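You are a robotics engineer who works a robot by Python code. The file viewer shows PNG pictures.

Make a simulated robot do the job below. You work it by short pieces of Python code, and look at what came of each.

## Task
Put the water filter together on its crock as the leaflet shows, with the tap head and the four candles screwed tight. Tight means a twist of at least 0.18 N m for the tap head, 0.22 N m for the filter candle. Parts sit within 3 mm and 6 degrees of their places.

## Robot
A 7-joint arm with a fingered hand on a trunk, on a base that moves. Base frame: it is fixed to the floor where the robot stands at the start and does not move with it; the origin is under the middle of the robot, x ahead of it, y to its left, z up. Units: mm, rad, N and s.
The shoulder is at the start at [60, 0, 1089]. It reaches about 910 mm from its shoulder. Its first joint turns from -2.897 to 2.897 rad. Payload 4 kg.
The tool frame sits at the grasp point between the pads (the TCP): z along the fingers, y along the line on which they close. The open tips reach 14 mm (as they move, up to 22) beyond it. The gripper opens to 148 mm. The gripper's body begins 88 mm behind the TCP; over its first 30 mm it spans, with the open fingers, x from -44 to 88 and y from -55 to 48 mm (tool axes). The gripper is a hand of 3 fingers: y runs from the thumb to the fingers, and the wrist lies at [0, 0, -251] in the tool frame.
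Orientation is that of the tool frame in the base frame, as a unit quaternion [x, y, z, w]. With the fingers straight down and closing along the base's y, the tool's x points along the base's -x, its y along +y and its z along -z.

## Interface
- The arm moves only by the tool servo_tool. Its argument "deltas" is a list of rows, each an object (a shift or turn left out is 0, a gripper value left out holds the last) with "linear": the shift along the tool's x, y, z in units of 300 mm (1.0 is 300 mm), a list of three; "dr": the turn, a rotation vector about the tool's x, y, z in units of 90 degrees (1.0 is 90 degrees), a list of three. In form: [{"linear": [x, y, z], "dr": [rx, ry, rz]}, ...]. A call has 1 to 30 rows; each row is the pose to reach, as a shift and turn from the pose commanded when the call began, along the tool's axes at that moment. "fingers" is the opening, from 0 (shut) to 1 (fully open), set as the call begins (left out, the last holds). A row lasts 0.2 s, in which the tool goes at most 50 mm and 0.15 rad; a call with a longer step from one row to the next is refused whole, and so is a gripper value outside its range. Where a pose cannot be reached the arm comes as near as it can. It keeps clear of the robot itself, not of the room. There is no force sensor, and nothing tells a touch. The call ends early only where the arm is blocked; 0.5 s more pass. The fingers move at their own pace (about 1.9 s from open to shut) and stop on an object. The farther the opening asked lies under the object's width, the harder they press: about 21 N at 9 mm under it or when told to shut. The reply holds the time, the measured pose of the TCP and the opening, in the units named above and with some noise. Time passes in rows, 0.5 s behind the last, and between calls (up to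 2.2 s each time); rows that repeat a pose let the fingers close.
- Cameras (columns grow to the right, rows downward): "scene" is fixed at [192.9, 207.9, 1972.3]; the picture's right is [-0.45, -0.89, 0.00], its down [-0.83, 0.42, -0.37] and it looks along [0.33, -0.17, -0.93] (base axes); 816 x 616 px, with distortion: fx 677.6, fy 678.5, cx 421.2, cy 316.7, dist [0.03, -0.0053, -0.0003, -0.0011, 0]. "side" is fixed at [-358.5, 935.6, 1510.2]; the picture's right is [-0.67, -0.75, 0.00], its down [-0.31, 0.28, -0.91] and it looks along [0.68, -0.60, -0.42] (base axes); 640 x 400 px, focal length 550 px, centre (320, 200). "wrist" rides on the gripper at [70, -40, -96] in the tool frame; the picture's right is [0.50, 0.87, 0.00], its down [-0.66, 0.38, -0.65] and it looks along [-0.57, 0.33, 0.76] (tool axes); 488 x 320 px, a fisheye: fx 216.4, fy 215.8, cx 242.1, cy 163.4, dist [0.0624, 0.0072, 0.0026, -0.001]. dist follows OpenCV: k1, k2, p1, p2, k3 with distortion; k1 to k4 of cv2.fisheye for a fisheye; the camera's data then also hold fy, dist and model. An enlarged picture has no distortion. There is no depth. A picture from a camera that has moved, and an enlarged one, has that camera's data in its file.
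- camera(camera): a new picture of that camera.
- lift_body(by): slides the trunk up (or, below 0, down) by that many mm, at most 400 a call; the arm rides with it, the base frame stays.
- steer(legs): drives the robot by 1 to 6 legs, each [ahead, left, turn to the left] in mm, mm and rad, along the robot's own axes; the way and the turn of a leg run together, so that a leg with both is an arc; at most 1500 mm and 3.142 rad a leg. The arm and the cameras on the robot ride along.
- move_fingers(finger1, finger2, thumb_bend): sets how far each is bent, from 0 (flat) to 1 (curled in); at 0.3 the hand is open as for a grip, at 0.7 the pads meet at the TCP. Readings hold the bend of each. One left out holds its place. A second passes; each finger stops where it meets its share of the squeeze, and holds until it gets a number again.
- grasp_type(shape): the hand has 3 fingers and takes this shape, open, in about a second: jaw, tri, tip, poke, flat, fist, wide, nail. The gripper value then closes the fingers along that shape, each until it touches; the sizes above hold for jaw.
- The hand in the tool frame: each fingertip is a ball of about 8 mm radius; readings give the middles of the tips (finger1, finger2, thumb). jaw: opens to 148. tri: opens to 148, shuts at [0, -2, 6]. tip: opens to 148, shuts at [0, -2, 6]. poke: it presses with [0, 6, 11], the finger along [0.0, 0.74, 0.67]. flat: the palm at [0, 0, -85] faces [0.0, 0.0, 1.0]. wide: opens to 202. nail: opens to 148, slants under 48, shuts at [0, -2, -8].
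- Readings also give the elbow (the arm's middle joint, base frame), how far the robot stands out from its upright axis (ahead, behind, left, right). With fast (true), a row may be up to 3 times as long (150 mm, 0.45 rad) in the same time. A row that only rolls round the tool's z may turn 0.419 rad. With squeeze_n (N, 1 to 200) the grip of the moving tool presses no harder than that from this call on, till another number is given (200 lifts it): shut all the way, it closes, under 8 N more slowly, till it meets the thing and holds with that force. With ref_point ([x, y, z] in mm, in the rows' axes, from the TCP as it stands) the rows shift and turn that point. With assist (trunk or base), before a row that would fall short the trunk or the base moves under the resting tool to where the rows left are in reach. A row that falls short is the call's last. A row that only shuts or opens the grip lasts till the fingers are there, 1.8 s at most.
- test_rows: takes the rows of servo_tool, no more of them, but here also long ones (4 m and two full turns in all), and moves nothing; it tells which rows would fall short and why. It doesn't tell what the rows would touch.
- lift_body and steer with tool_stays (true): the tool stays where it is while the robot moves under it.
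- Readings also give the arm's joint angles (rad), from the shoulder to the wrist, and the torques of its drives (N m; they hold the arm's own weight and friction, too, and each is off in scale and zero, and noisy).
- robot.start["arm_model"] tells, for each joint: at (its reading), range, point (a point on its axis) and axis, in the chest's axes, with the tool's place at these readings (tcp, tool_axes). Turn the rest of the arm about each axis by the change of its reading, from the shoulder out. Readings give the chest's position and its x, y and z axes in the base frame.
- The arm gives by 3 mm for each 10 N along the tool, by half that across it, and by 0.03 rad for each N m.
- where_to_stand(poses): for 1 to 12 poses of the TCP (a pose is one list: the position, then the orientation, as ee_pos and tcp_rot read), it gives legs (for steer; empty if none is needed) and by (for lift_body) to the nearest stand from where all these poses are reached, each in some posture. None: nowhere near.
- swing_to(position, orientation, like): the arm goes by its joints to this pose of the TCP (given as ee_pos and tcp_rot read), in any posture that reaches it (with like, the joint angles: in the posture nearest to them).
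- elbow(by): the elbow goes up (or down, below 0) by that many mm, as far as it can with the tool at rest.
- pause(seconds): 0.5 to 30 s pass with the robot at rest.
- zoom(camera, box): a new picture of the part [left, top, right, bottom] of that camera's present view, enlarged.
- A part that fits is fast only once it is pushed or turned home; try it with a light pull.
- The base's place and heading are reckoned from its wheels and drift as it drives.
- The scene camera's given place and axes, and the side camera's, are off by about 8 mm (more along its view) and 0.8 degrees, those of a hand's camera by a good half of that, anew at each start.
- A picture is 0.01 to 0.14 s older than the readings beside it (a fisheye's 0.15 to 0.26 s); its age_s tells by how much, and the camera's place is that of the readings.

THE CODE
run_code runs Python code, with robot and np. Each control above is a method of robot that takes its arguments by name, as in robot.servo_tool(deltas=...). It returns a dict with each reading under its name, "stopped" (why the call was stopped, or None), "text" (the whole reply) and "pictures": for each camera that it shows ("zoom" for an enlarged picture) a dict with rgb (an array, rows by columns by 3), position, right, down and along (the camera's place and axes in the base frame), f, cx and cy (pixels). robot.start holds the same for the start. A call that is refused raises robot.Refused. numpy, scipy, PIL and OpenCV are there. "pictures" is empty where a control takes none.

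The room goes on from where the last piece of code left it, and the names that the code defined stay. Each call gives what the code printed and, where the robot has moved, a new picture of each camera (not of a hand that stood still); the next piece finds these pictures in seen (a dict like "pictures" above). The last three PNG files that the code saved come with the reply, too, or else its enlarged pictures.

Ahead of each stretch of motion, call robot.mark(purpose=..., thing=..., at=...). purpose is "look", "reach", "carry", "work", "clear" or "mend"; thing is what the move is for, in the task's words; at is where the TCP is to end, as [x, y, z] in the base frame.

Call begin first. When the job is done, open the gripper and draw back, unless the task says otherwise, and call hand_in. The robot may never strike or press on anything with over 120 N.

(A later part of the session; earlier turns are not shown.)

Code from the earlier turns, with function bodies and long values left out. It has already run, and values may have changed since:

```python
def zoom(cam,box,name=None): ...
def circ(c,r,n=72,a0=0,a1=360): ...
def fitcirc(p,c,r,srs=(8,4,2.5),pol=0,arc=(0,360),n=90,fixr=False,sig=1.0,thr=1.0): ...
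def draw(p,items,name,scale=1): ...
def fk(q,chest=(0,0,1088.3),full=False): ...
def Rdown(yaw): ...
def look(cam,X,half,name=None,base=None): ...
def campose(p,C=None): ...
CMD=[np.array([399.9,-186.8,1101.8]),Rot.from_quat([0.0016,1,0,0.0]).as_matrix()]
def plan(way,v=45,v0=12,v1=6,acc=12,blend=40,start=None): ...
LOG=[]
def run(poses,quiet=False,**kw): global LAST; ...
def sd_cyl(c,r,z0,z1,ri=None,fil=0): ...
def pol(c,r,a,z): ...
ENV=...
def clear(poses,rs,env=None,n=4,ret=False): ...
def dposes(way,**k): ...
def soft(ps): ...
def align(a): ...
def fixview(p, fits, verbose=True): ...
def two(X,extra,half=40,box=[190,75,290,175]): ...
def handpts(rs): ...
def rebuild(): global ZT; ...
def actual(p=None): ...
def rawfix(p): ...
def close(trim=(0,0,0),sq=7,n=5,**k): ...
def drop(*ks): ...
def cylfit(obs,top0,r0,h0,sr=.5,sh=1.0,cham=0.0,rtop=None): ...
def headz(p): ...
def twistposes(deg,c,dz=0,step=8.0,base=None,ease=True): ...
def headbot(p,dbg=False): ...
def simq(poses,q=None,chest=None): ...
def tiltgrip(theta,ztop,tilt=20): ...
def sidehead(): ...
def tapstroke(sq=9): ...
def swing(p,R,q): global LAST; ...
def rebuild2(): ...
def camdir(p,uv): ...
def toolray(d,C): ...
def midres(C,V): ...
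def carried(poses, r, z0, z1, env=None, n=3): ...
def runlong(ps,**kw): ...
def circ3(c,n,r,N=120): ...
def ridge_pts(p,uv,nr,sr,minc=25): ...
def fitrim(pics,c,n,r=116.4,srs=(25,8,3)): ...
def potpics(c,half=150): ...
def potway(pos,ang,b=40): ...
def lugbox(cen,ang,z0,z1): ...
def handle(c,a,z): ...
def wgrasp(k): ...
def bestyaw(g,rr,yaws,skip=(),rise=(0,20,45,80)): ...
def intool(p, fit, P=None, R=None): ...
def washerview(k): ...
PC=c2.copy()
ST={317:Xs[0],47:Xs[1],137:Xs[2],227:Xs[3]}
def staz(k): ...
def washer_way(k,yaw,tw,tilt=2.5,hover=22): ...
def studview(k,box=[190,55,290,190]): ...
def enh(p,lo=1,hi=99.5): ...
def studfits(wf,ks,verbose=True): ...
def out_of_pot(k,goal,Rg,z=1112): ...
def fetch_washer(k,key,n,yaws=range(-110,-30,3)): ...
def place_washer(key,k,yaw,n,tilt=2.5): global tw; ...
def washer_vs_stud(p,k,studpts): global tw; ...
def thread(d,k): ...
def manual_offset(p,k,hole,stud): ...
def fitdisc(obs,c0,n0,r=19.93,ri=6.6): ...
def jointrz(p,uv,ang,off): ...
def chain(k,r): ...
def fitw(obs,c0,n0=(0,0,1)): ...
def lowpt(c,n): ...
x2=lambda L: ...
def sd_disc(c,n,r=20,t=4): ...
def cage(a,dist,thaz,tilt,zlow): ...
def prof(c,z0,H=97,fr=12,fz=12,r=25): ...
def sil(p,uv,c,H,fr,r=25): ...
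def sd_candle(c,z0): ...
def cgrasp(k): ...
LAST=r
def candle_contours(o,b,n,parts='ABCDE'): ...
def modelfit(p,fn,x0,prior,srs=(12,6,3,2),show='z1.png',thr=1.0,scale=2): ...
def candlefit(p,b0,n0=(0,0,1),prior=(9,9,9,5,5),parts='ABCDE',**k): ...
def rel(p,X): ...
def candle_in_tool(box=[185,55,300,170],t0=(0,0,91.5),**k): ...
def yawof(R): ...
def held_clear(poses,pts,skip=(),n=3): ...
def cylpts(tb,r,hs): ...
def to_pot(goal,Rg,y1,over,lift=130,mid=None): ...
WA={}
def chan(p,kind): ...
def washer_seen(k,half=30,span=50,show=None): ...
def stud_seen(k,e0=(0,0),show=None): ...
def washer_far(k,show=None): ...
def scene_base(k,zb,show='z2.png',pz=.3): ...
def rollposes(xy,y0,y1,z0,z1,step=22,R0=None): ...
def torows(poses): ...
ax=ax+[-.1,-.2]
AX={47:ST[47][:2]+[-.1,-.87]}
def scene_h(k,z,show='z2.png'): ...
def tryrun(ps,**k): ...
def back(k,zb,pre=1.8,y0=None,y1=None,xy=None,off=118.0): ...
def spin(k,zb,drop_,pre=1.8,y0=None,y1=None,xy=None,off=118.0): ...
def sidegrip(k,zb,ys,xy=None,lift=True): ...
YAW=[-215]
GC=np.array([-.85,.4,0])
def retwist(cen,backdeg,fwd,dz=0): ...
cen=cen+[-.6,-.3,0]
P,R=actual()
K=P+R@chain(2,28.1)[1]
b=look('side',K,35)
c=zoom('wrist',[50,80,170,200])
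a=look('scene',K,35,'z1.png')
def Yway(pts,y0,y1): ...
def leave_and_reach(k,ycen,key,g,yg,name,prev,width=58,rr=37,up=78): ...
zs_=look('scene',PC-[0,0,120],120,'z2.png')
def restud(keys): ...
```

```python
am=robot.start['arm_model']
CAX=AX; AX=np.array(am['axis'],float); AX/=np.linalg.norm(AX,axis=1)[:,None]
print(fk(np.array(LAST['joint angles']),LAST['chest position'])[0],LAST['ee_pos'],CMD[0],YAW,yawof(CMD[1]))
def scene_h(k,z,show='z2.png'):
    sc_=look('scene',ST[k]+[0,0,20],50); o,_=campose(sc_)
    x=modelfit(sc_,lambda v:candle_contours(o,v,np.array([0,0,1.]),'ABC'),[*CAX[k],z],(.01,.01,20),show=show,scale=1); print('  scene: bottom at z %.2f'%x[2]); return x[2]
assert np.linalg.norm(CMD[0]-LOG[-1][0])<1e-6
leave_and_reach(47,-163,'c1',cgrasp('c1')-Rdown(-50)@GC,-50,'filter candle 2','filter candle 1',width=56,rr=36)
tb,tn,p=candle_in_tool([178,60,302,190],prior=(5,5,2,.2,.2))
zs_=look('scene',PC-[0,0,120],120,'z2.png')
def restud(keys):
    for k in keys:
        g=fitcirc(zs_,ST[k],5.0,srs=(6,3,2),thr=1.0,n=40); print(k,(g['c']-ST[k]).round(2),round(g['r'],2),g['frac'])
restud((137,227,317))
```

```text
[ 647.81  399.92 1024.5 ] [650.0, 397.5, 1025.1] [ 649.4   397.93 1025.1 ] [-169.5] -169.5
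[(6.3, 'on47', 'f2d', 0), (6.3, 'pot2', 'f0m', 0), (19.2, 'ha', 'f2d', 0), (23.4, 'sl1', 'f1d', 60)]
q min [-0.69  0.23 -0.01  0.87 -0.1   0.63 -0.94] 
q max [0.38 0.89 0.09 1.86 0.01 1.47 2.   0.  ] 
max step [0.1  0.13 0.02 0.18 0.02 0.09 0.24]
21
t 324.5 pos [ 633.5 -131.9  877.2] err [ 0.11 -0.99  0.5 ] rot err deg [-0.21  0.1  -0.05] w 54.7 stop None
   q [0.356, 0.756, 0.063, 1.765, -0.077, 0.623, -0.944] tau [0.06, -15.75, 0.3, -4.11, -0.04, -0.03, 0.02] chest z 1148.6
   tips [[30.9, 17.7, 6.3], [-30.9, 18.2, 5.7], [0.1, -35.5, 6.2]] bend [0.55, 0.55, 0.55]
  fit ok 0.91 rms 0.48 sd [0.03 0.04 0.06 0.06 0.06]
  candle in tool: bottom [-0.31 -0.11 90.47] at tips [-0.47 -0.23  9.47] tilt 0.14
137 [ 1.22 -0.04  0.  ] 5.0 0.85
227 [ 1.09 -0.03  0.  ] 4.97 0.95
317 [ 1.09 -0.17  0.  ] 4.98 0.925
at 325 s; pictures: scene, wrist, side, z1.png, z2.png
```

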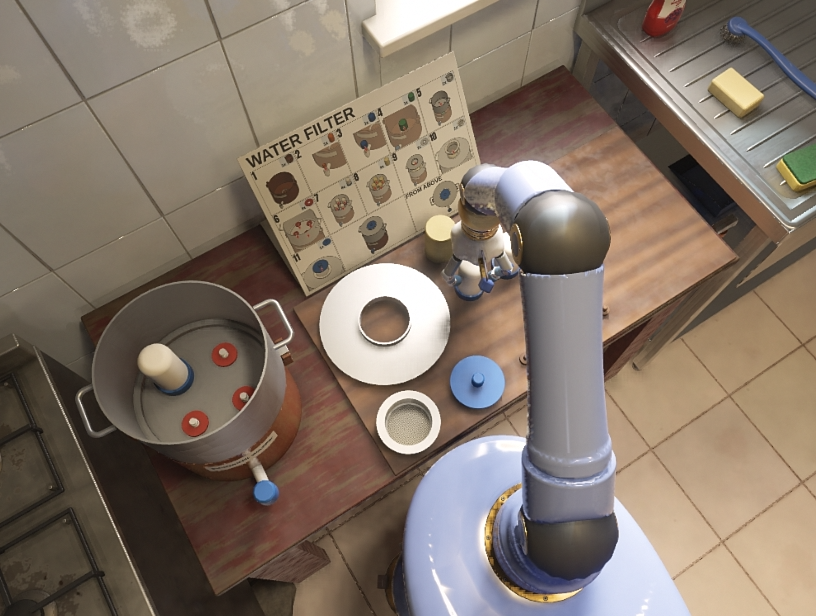

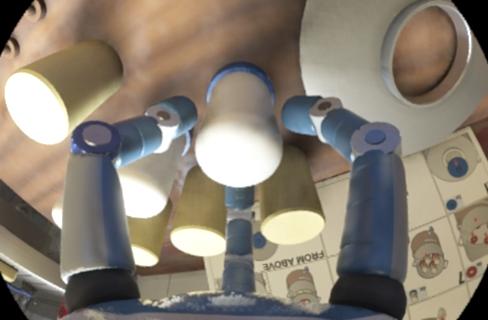

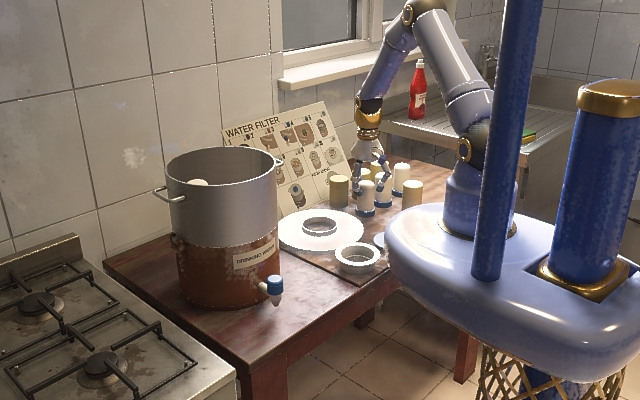

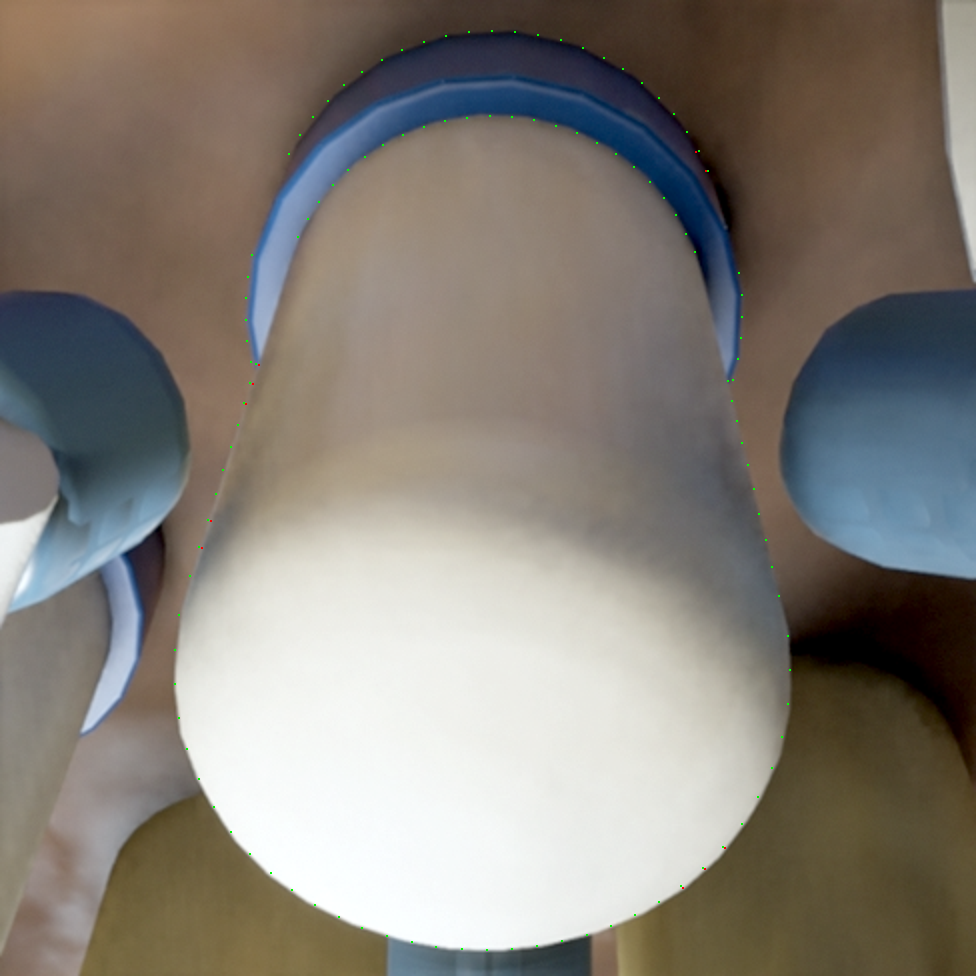

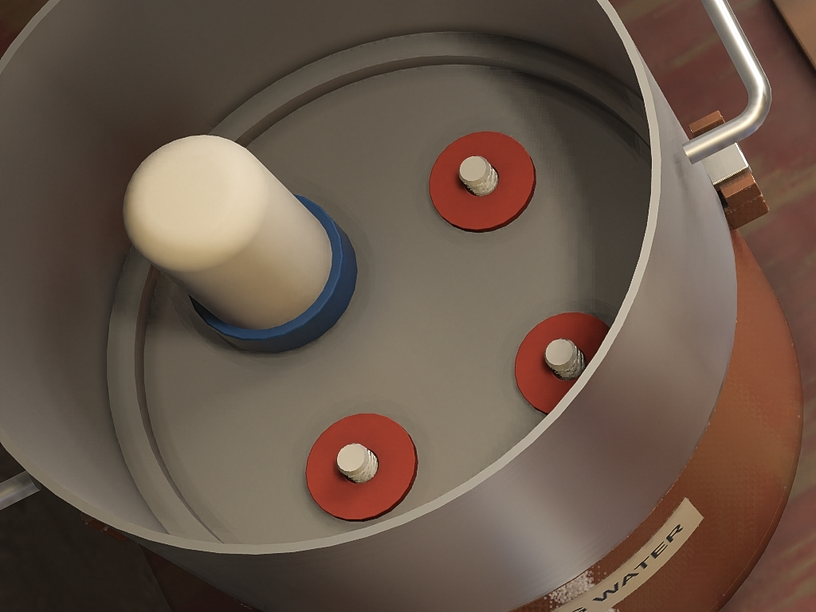

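```python
def shiftpot(d):
    global PC
    d=np.r_[d,0]; PC=np.array(PC,float)+d
    for k in ST:
        ST[k]=ST[k]+d; WA[k]=WA[k]+d; ENV['st%d'%k]=sd_cyl(ST[k],6,928,945.3); ENV['wa%d'%k]=sd_cyl(ST[k],20,928,932)
        if 'on%d'%k in ENV: ENV['on%d'%k]=sd_candle(ST[k],932)
    ENV['pot2']=sd_cyl(PC,118,925,1074.4,ri=114.8)
PC=np.r_[np.mean([ST[k][:2] for k in ST],0),1074.4]; shiftpot([1.13,-.08]); print(PC)
sc2=look('scene',ST[47]+[0,0,45],70); bb,nn=candlefit(sc2,np.r_[ST[47][:2],932],prior=(.3,.3,5,1,1),show=None); print('candle 1',bb-ST[47],nn.round(3))
def pick_candle(tb,tn):
    t=tb+tn*81; close(CMD[1]@np.r_[(t-GC)[:2]*.9,0],14,3,quiet=True); print('width',LAST['width'])
    return candle_in_tool([172,60,308,196],t0=tb)
tb,tn,p=pick_candle(tb,tn); drop('c1')
Rg=Rdown(-12.7+7); goal=ST[317]+[0,0,5.5]-Rg@tb
way=to_pot(goal,Rg,-5.7,1190,lift=120,mid=(622,305)); way[1]=((585,140,1196),way[1][1],100)
D=dposes(way); clear(D,30.5); print(held_clear(D[3:],cylpts(tb,29,(0,18)),skip=('tray',)))
ps=soft(plan(way,v=46,v0=5,v1=1.5,acc=10)); print(len(ps)); Q=simq(ps); print(Q[-1])
```

```text
[ 609.07  355.17 1074.4 ]
  fit ok 0.84 rms 0.43 sd [0.14 0.06 0.37 0.11 0.07]
candle 1 [ -0.08  -0.03 -13.78] [0.01 0.   1.  ]
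width 43.7
  fit ok 0.84 rms 0.44 sd [0.03 0.04 0.1  0.14 0.08]
  candle in tool: bottom [ 0.11  0.14 88.98] at tips [ 0.16 -0.01  7.98] tilt 0.11
[(3.0, 'pot2', 'f2p', 60), (20.3, 'hb', 'f2m', 60), (26.0, 'sl1', 'f1d', 0), (32.8, 'on47', 'f0d', 60)]
[(20.4, 'step', 57), (20.8, 'wa317', 57), (22.3, 'floor', 57)]
23
q min [-0.33  0.2   0.07  1.13 -0.29  0.64 -0.96] 
q max [ 0.37  0.74  0.43  1.79 -0.06  1.5  -0.7   0.  ] 
max step [0.09 0.11 0.04 0.15 0.04 0.08 0.04]
[-0.33  0.74  0.4   1.26 -0.29  1.2  -0.73  0.  ]
at 326 s; pictures: scene, wrist, side, z1.png
```

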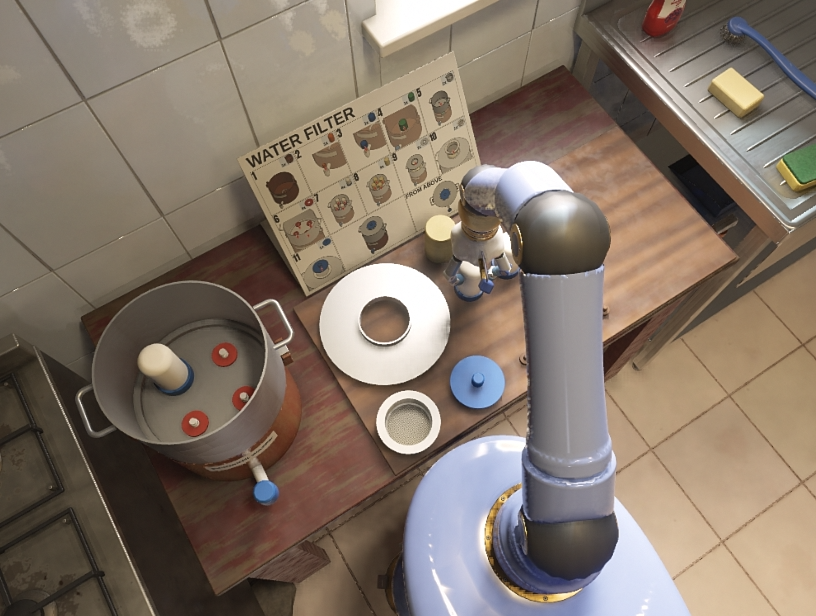

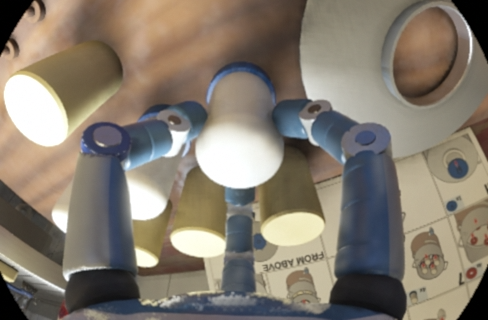

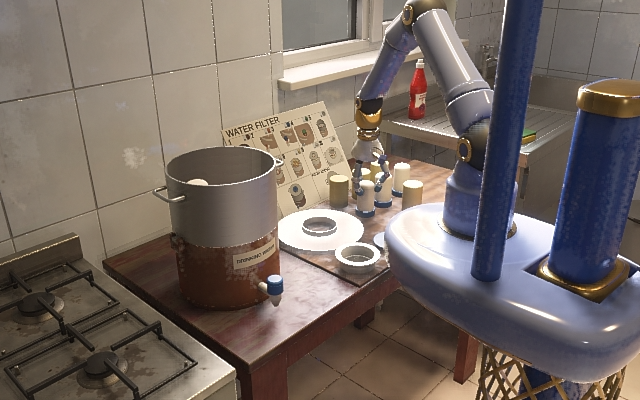

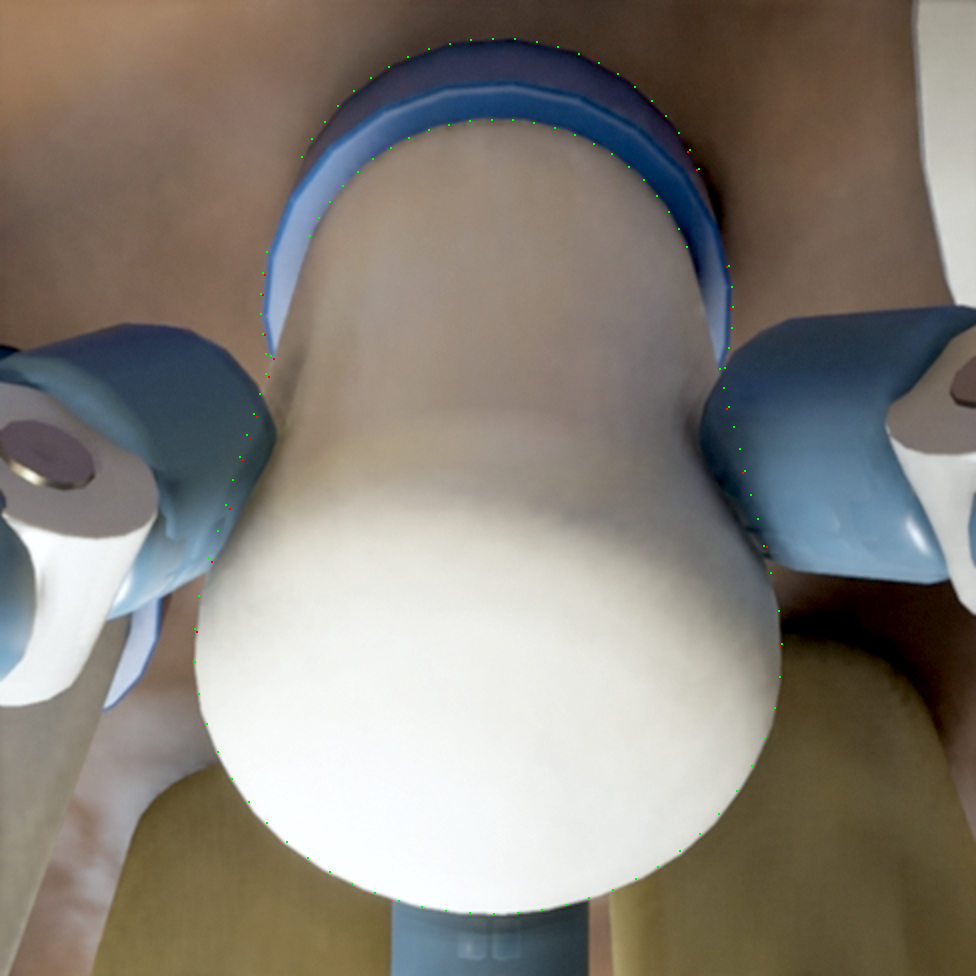

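```python
robot.mark(purpose='carry',thing='filter candle 2',at=(ST[317]+[0,0,84]).round().tolist())
run(ps); YAW[0]=-5.7
tb,tn,p=candle_in_tool([172,60,308,196],t0=tb); P,R=actual(p); print('candle bottom - stud',P+R@tb-ST[317],'axis',(R@tn).round(3),'TCP-CMD',P-CMD[0])
e1=stud_seen(227); e2=stud_seen(137,show='z3.png'); washer_far(227); washer_far(137)
b=scene_base(317,ST[317][2]+5)
```

```text
t 331.1 pos [ 653.2  315.5 1039.3] err [ 1.45 -0.15 -0.48] rot err deg [-0.11  0.01 -0.03] w 43.4 stop None
   q [-0.333, 0.74, 0.405, 1.255, -0.29, 1.203, -0.726] tau [-0.16, -16.78, 2.0, -6.51, -0.08, 0.1, 0.0] chest z 1148.6
   tips [[25.3, 15.2, 4.8], [-27.4, 15.7, 6.5], [0.3, -27.7, 5.7]] bend [0.59, 0.58, 0.59]
  fit ok 0.84 rms 0.53 sd [0.04 0.05 0.09 0.13 0.08]
  candle in tool: bottom [-0.03  0.79 89.12] at tips [-0.21  0.59  8.12] tilt 0.19
candle bottom - stud [0.19 1.35 5.43] axis [ 0. -0.  1.] TCP-CMD [0.12 0.82 0.07]
  stud 227 out of view
  stud 137 seen off by [-0.98  1.68] frac 1.0
  washer 227 seen off by [-0.97  0.94] frac 0.6
  washer 137 seen off by [-0.98  1.74] frac 0.86
  fit ok 0.72 rms 0.53 sd [0.06 0.03 0.12 0.09 0.08]
  scene: bottom - stud [0.2  0.83 4.99]
at 331 s; pictures: scene, wrist, side, z1.png, z3.png, z2.png
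```

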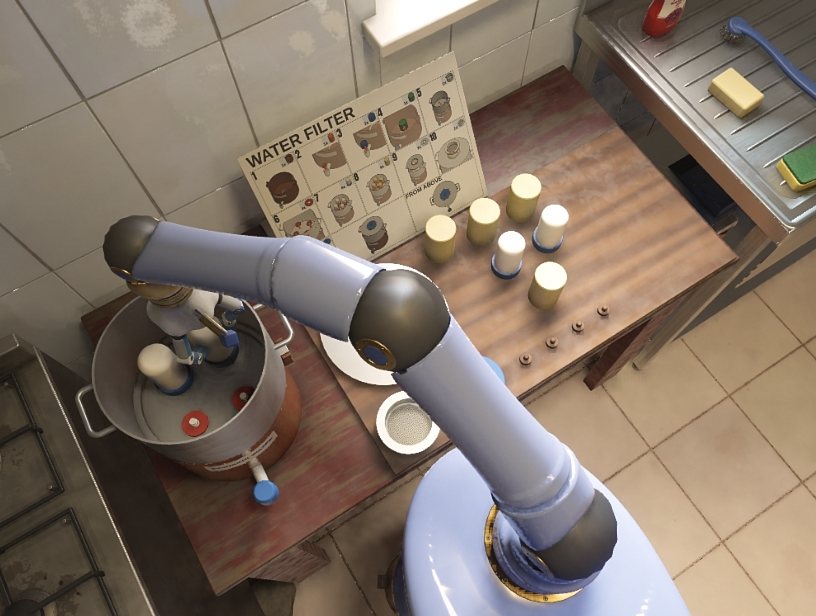

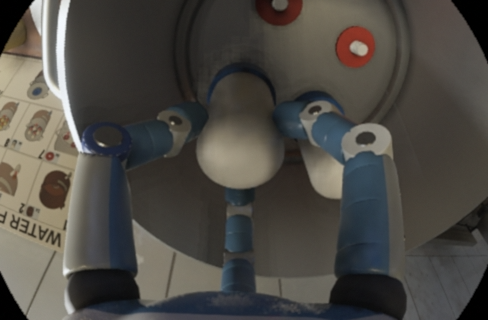

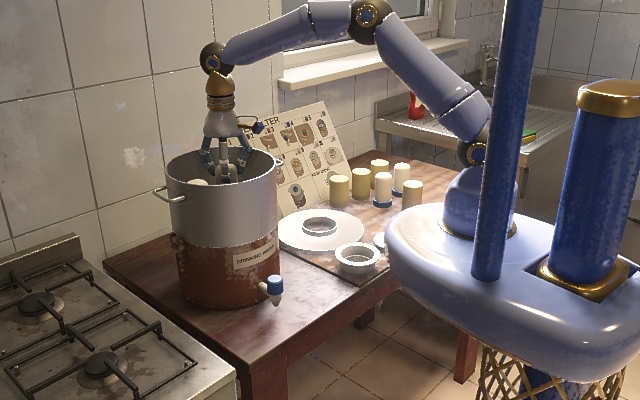

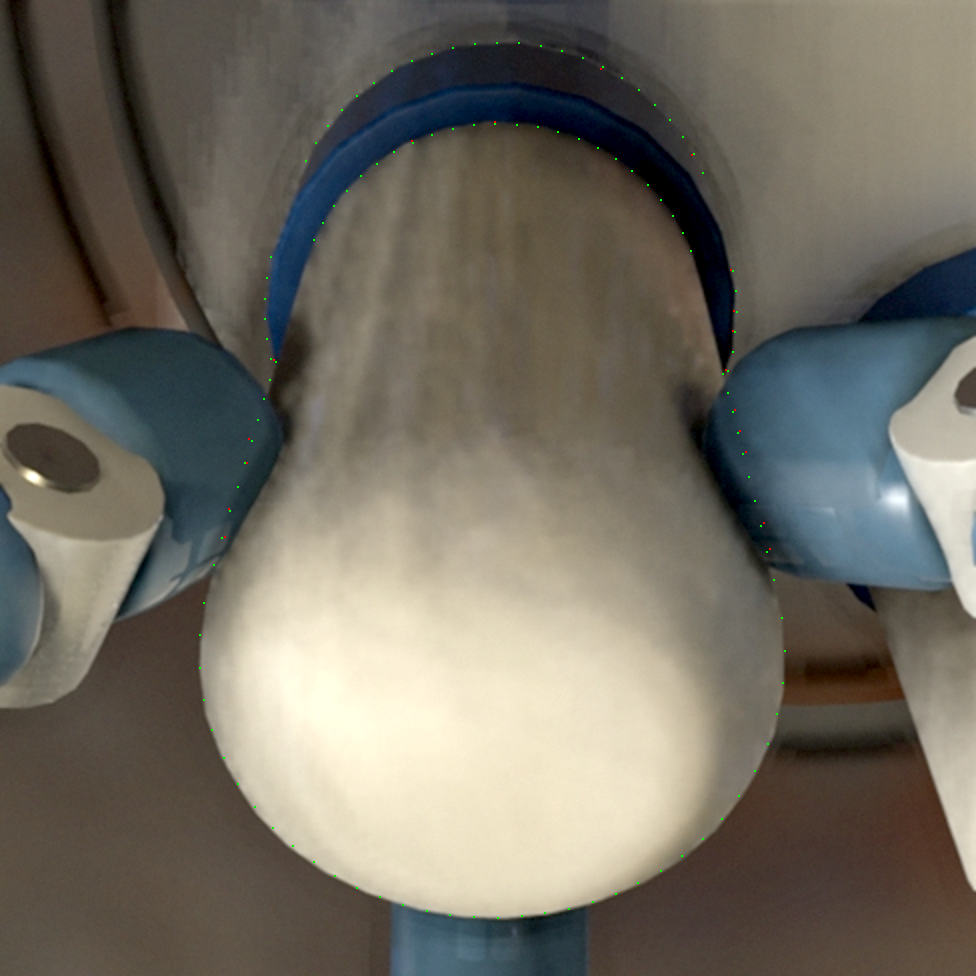

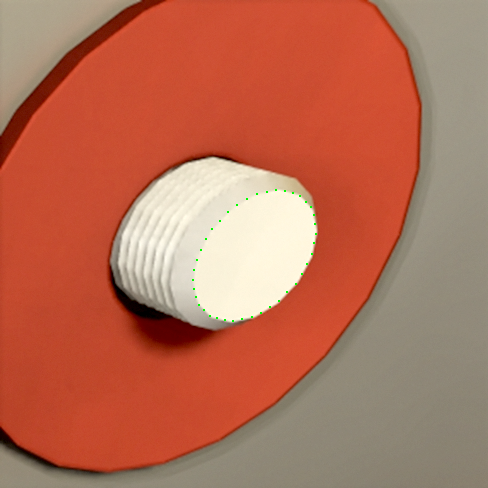

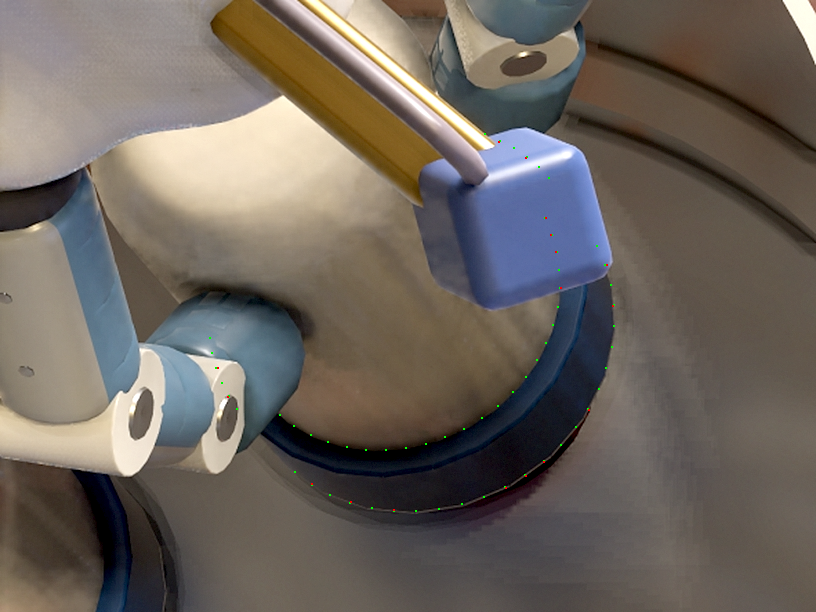

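```python
def insert(k,l,h,name,turn=15):
    P0,R0=CMD[0].copy(),CMD[1].copy(); l=np.r_[l,0]; dz=-(h+6.3+1.0)
    rows=[(P0+l*.8+[0,0,-1.2],R0),(P0+l+[0,0,-3],R0)]; z=-3
    while z-2>dz+.7: z-=2; rows.append((P0+l+[0,0,z],R0))
    rows.append((P0+l+[0,0,dz],R0)); cen=rows[-1][0]+R0@(tb+tn*50)
    robot.mark(purpose='work',thing=name,at=rows[-1][0].round().tolist())
    run(rows+twistposes(-turn,cen,dz=-.1,step=4,base=rows[-1])); YAW[0]-=turn
    t1,t2,p=candle_in_tool([172,60,308,196],t0=tb); P,R=actual(p); print('candle bottom - stud',P+R@t1-ST[k],'axis',(R@t2).round(3),'TCP-CMD',P-CMD[0]); return t1,t2
tb,tn=insert(317,[-.7,-.7],5.3,'filter candle 2')
CAX[317]=ST[317][:2].copy(); b=scene_base(317,938.8); zb=scene_h(317,938.8)
```

```text
t 333.7 pos [ 650.7  315.  1027.9] err [-0.19 -0.02  0.82] rot err deg [0.04 0.23 0.19] w 44.1 stop None
   q [-0.363, 0.738, 0.347, 1.279, -0.25, 1.168, -0.49] tau [-0.2, -16.01, 1.36, -5.75, 0.04, 0.01, 0.02] chest z 1148.7
   tips [[26.5, 15.4, 4.5], [-25.7, 16.2, 5.9], [0.3, -27.7, 5.7]] bend [0.58, 0.58, 0.59]
  fit ok 0.84 rms 0.53 sd [0.04 0.06 0.1  0.15 0.09]
  candle in tool: bottom [ 0.28  0.86 88.74] at tips [0.08 0.73 7.74] tilt 0.17
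candle bottom - stud [-2.23  1.93 -5.  ] axis [ 0.01 -0.    1.  ] TCP-CMD [-1.21  1.83  1.95]
  fit ok 0.87 rms 0.52 sd [0.06 0.05 0.12 0.09 0.25]
  scene: bottom - stud [-0.29  0.6  -6.52]
  fit ok 0.82 rms 0.51 sd [0.   0.02 0.05]
  scene: bottom at z 937.96
at 334 s; pictures: scene, wrist, side, z1.png, z2.png
```

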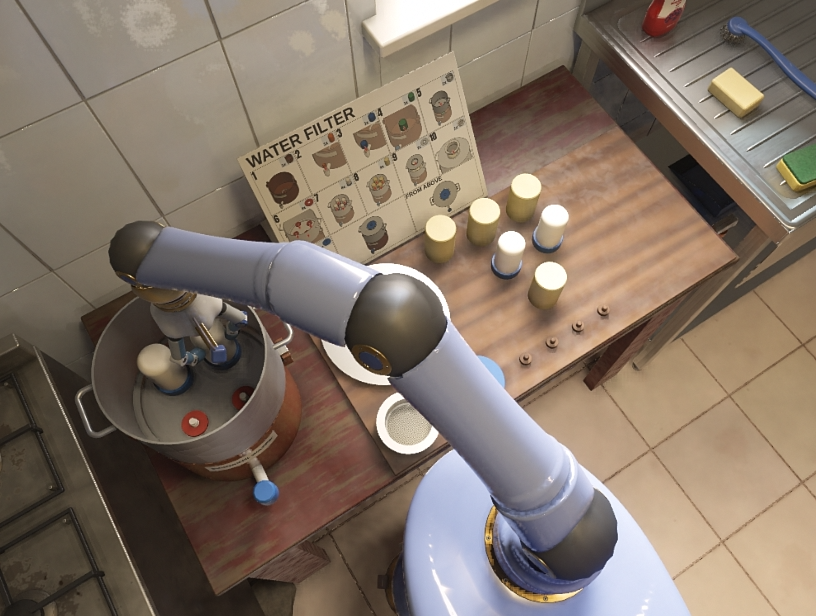

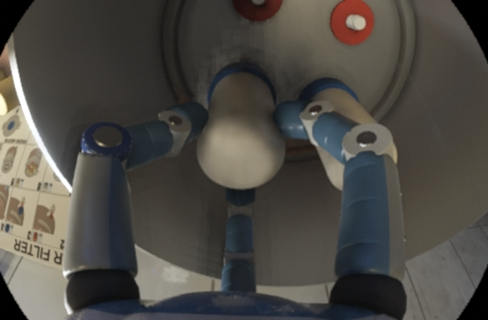

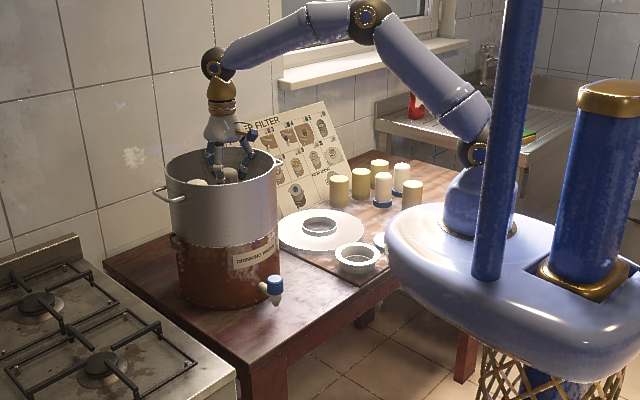

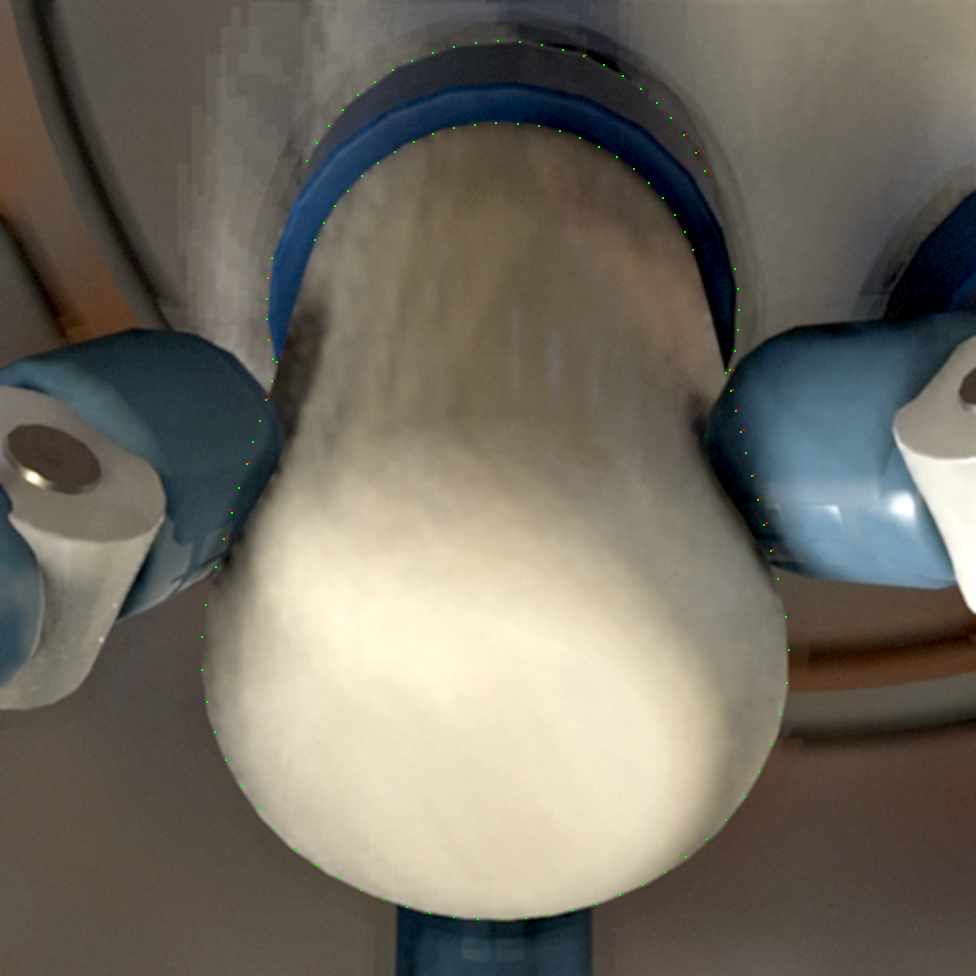

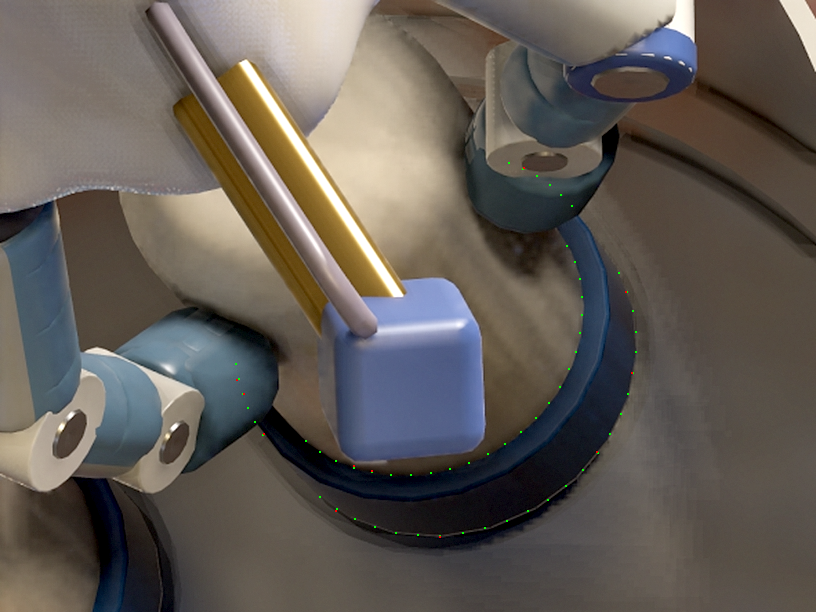

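```python
def progress(k,z,refs=(137,),show='z2.png'):
    sh=np.zeros(2); n=0
    for j in refs:
        q=look('scene',ST[j],22); g=fitcirc(q,ST[j],5.0,srs=(14,6,3),thr=1.5,n=40,fixr=True)
        if g['frac']>.8: sh+=(g['c']-ST[j])[:2]; n+=1
    sh/=max(n,1); print('  pot shift',sh.round(2) if n else 'unseen',end=' ')
    CAX[k]=ST[k][:2]+sh; return scene_h(k,z,show)
def to_dome(k,ycen,zb):
    global ax
    P0,R0=CMD[0].copy(),CMD[1].copy(); y0=YAW[0]; ax=(P0+R0@np.r_[(tb+tn*85)[:2]-GC[:2]*.5,0])[:2]; print('axis - stud',(ax-ST[k][:2]).round(2))
    ax=ax*.6+ST[k][:2]*.4; zc=zb+118
    run([(P0,R0),(P0+[0,0,3],Rdown(y0+.4*(ycen-y0))),(P0+[0,0,14],Rdown(y0+.8*(ycen-y0))),(np.r_[ax,zc-2],Rdown(ycen)),(np.r_[ax,zc+3],Rdown(ycen))],fingers=51/148,squeeze_n=200,quiet=True); YAW[0]=ycen
def first_spin(k,zb,y1,drop_,pre=4):
    y0=YAW[0]; zc=zb+118
    ps=[(np.r_[ax,z],Rdown(y0)) for z in (zc+2.5,zc+1,zc-pre+1)]+rollposes(ax,y0,y1,zc-pre,zc-pre-drop_,step=21)
    r=run(ps,fingers=18/148,quiet=True); YAW[0]=y1
    print('t',r['time_s'],'err',(np.array(r['ee_pos'])-CMD[0]).round(1),'tau',r['joint torques'],'q7',r['joint angles'][6],'tips',r['fingertips'])
z0=progress(317,938)
to_dome(317,-12.7,938.5)
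Q=simq(rollposes(ax,-12.7,-225,1053,1052)); print(Q[:,6].round(2))
z0=progress(317,938)
```

```text
pot shift [0.08 0.27]   fit ok 0.72 rms 0.59 sd [0.   0.01 0.07]
  scene: bottom at z 937.96
axis - stud [-1.05 -0.11]
q min [-0.8   0.69 -0.4   1.24 -0.23  1.21 -0.45] 
q max [-0.37  0.72  0.34  1.25  0.28  1.23  2.75  0.  ] 
max step [0.05 0.01 0.08 0.   0.05 0.01 0.34]
[-0.45 -0.11  0.22  0.56  0.9   1.24  1.57  1.91  2.25  2.59  2.75]
  pot shift [0.09 0.27]   fit ok 0.87 rms 0.50 sd [0.   0.02 0.05]
  scene: bottom at z 937.83
at 336 s; pictures: scene, wrist, side, z2.png
```

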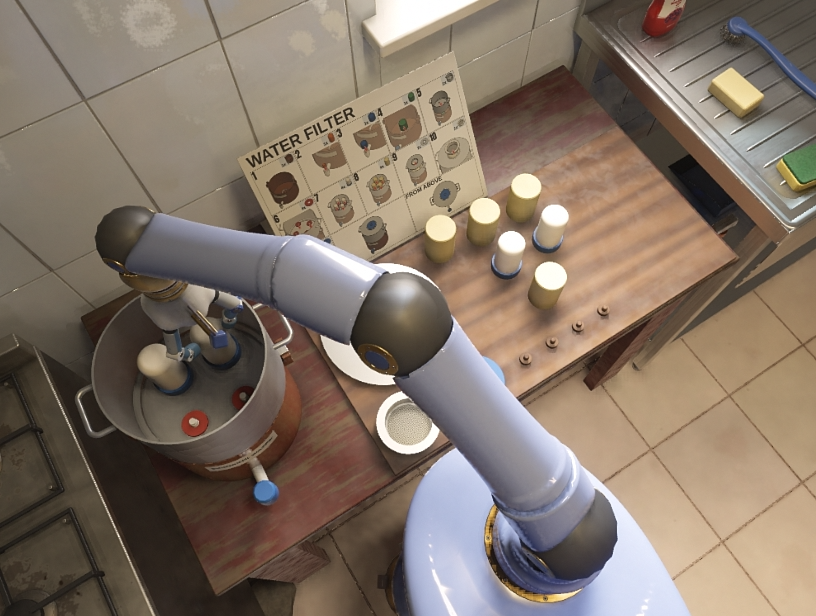

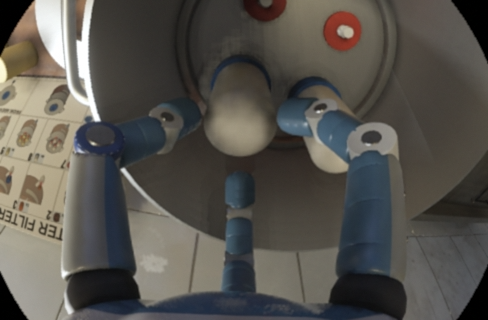

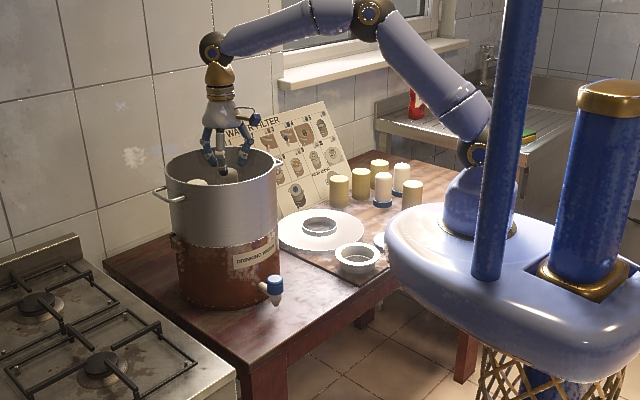

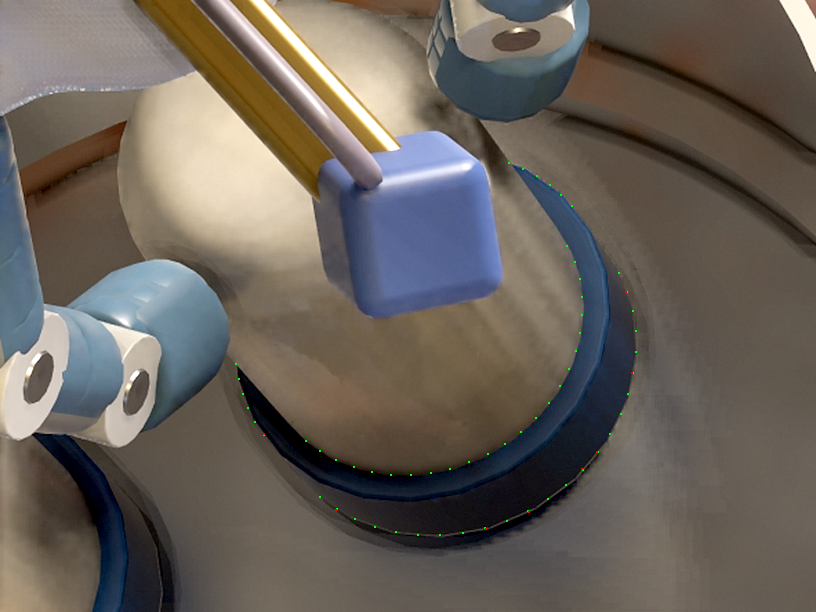

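```python
Y0,Y1=122,-225
first_spin(317,938.3,Y1,1.4)
r=back(317,937.0,pre=4); print(r['joint torques'],r['joint angles'],np.array(r['ee_pos'])-CMD[0]); YAW[0]=Y0
z1=progress(317,936.5); print('drop',z0-z1)
```

```text
t 339.8 err [ 0.8 -2.3  5.5] tau [-0.76, -11.41, -0.6, -3.82, 0.31, -0.13, 0.03] q7 2.766 tips [[15.1, 9.3, 6.1], [-15.7, 7.6, 5.4], [0.1, -16.2, 6.3]]
[0.29, -11.58, 2.44, -2.39, 0.06, -0.13, 0.01] [-0.113, 0.845, 0.853, 1.23, -0.62, 1.33, -2.775] [ 0.58 -1.93  5.2 ]
  pot shift [0.09 0.27]   fit ok 0.93 rms 0.39 sd [0.   0.02 0.04]
  scene: bottom at z 936.69
drop 1.136070596862055
at 344 s; pictures: scene, wrist, side, z2.png
```

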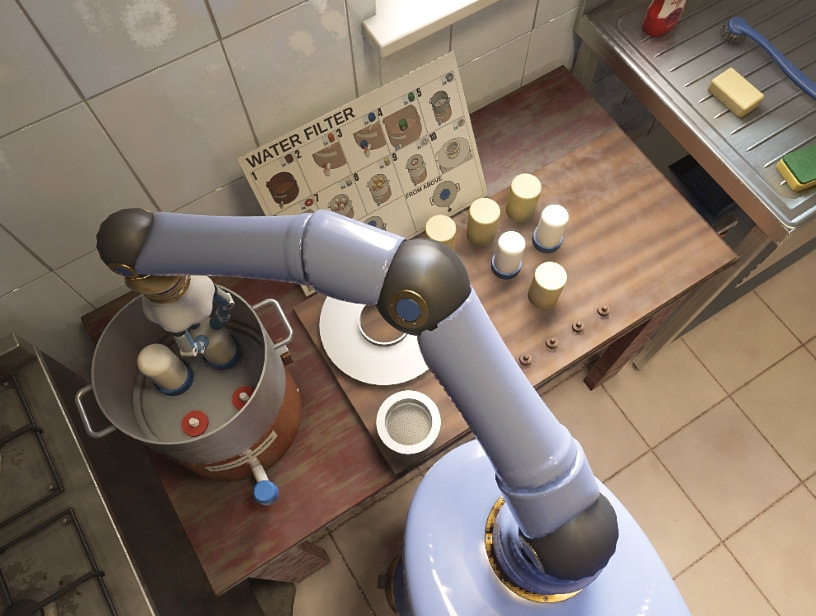

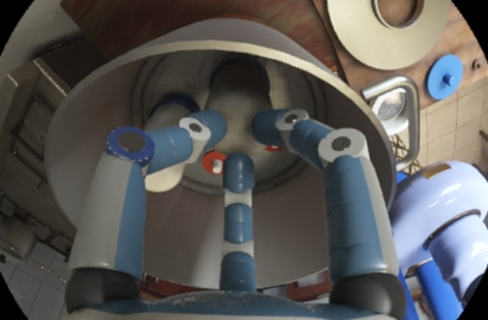

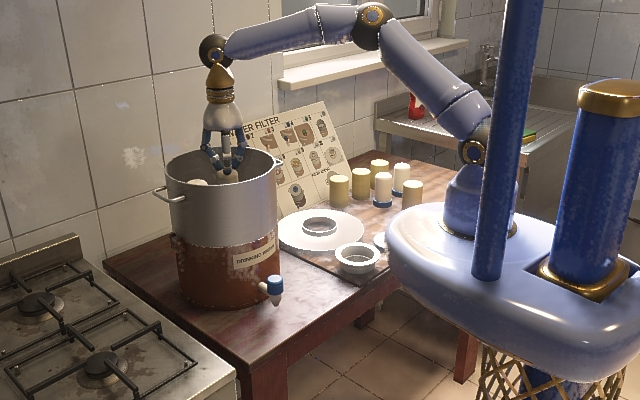

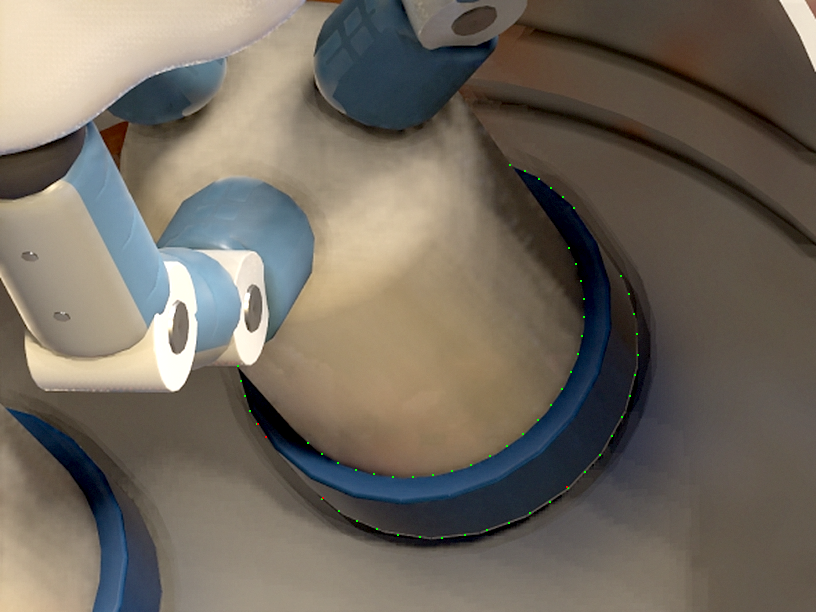

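```python
spin(317,936.7,1.9,pre=4,off=118.7)
r=back(317,934.8,pre=4,off=119); print(r['joint torques'],np.array(r['ee_pos'])-CMD[0])
z2=progress(317,934.8); print('drop',z1-z2)
r=spin(317,z2,1.9,pre=4,off=119); YAW[0]=Y1
z3=progress(317,z2-1.9); print('drop',z2-z3)
```

```text
t 348.0 err [-0.9 -0.5  4.8] tau [0.45, -9.21, -0.47, -2.78, 0.04, -0.31, 0.0] q7 2.747 tips [[16.0, 7.8, 5.8], [-14.4, 6.5, 6.0], [0.1, -16.2, 6.3]]
[-0.43, -11.85, 2.37, -3.5, -0.24, -0.24, -0.05] [-0.92 -1.33  4.7 ]
  pot shift [0.08 0.27]   fit ok 0.92 rms 0.42 sd [0.   0.02 0.04]
  scene: bottom at z 935.08
drop 1.61533367784034
t 355.9 err [-0.1  0.1  3.4] tau [-0.8, -11.5, -0.71, -2.84, 0.28, -0.07, 0.06] q7 2.737 tips [[14.8, 7.8, 5.3], [-14.7, 6.3, 5.7], [0.1, -16.2, 6.3]]
  pot shift [0.07 0.24]   fit ok 0.73 rms 0.61 sd [0.   0.   0.07]
  scene: bottom at z 933.17
drop 1.9038752195183406
at 356 s; pictures: scene, wrist, side, z2.png
```

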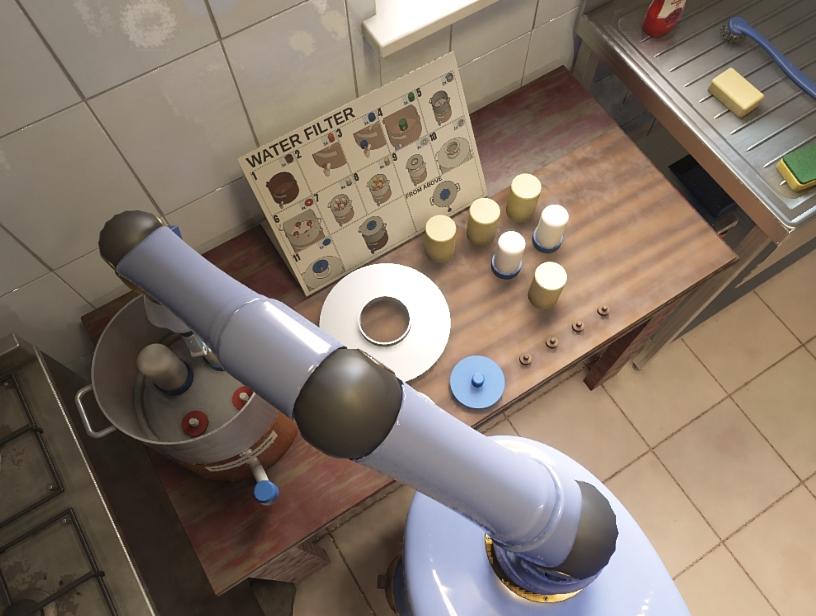

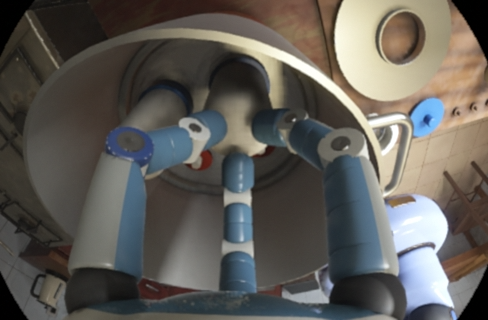

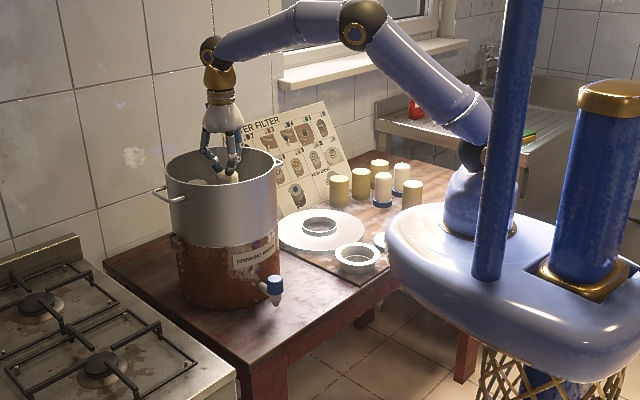

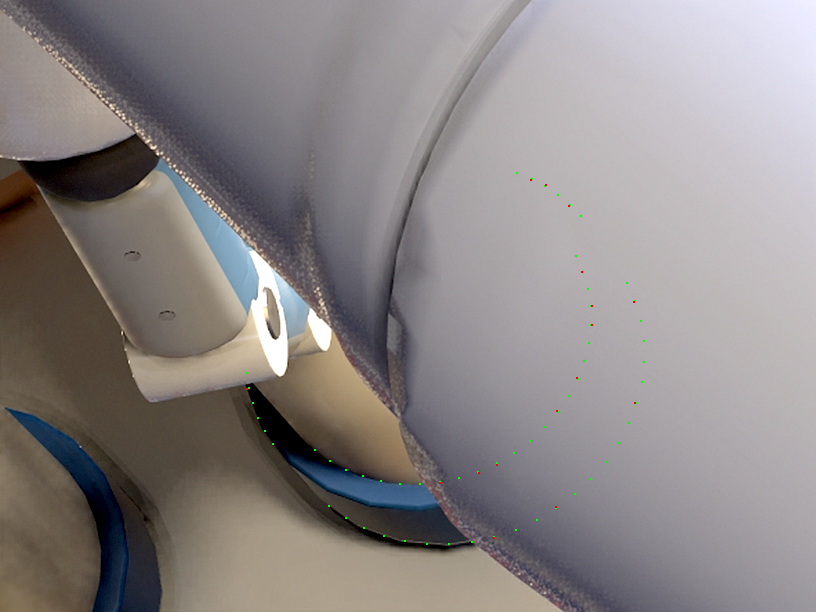

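```python
r=back(317,933.3,pre=4,off=119); z3=progress(317,933.3)
r=spin(317,z3,1.2,pre=4,off=119,y1=-126.7); YAW[0]=-126.7
z4=progress(317,z3-1.2); print('drop',z3-z4)
```

```text
pot shift [0.08 0.27]   fit ok 0.97 rms 0.51 sd [0.   0.02 0.05]
  scene: bottom at z 933.43
t 363.2 err [ 1.2 -0.   3. ] tau [-0.86, -10.36, 0.66, -2.04, 0.46, 0.83, 0.08] q7 1.175 tips [[16.5, 6.7, 5.6], [-15.7, 8.2, 6.0], [0.1, -16.2, 6.3]]
  pot shift [0.07 0.24]   fit ok 0.88 rms 0.51 sd [0.   0.02 0.05]
  scene: bottom at z 932.46
drop 0.9701089142841965
at 363 s; pictures: scene, wrist, side, z2.png
```

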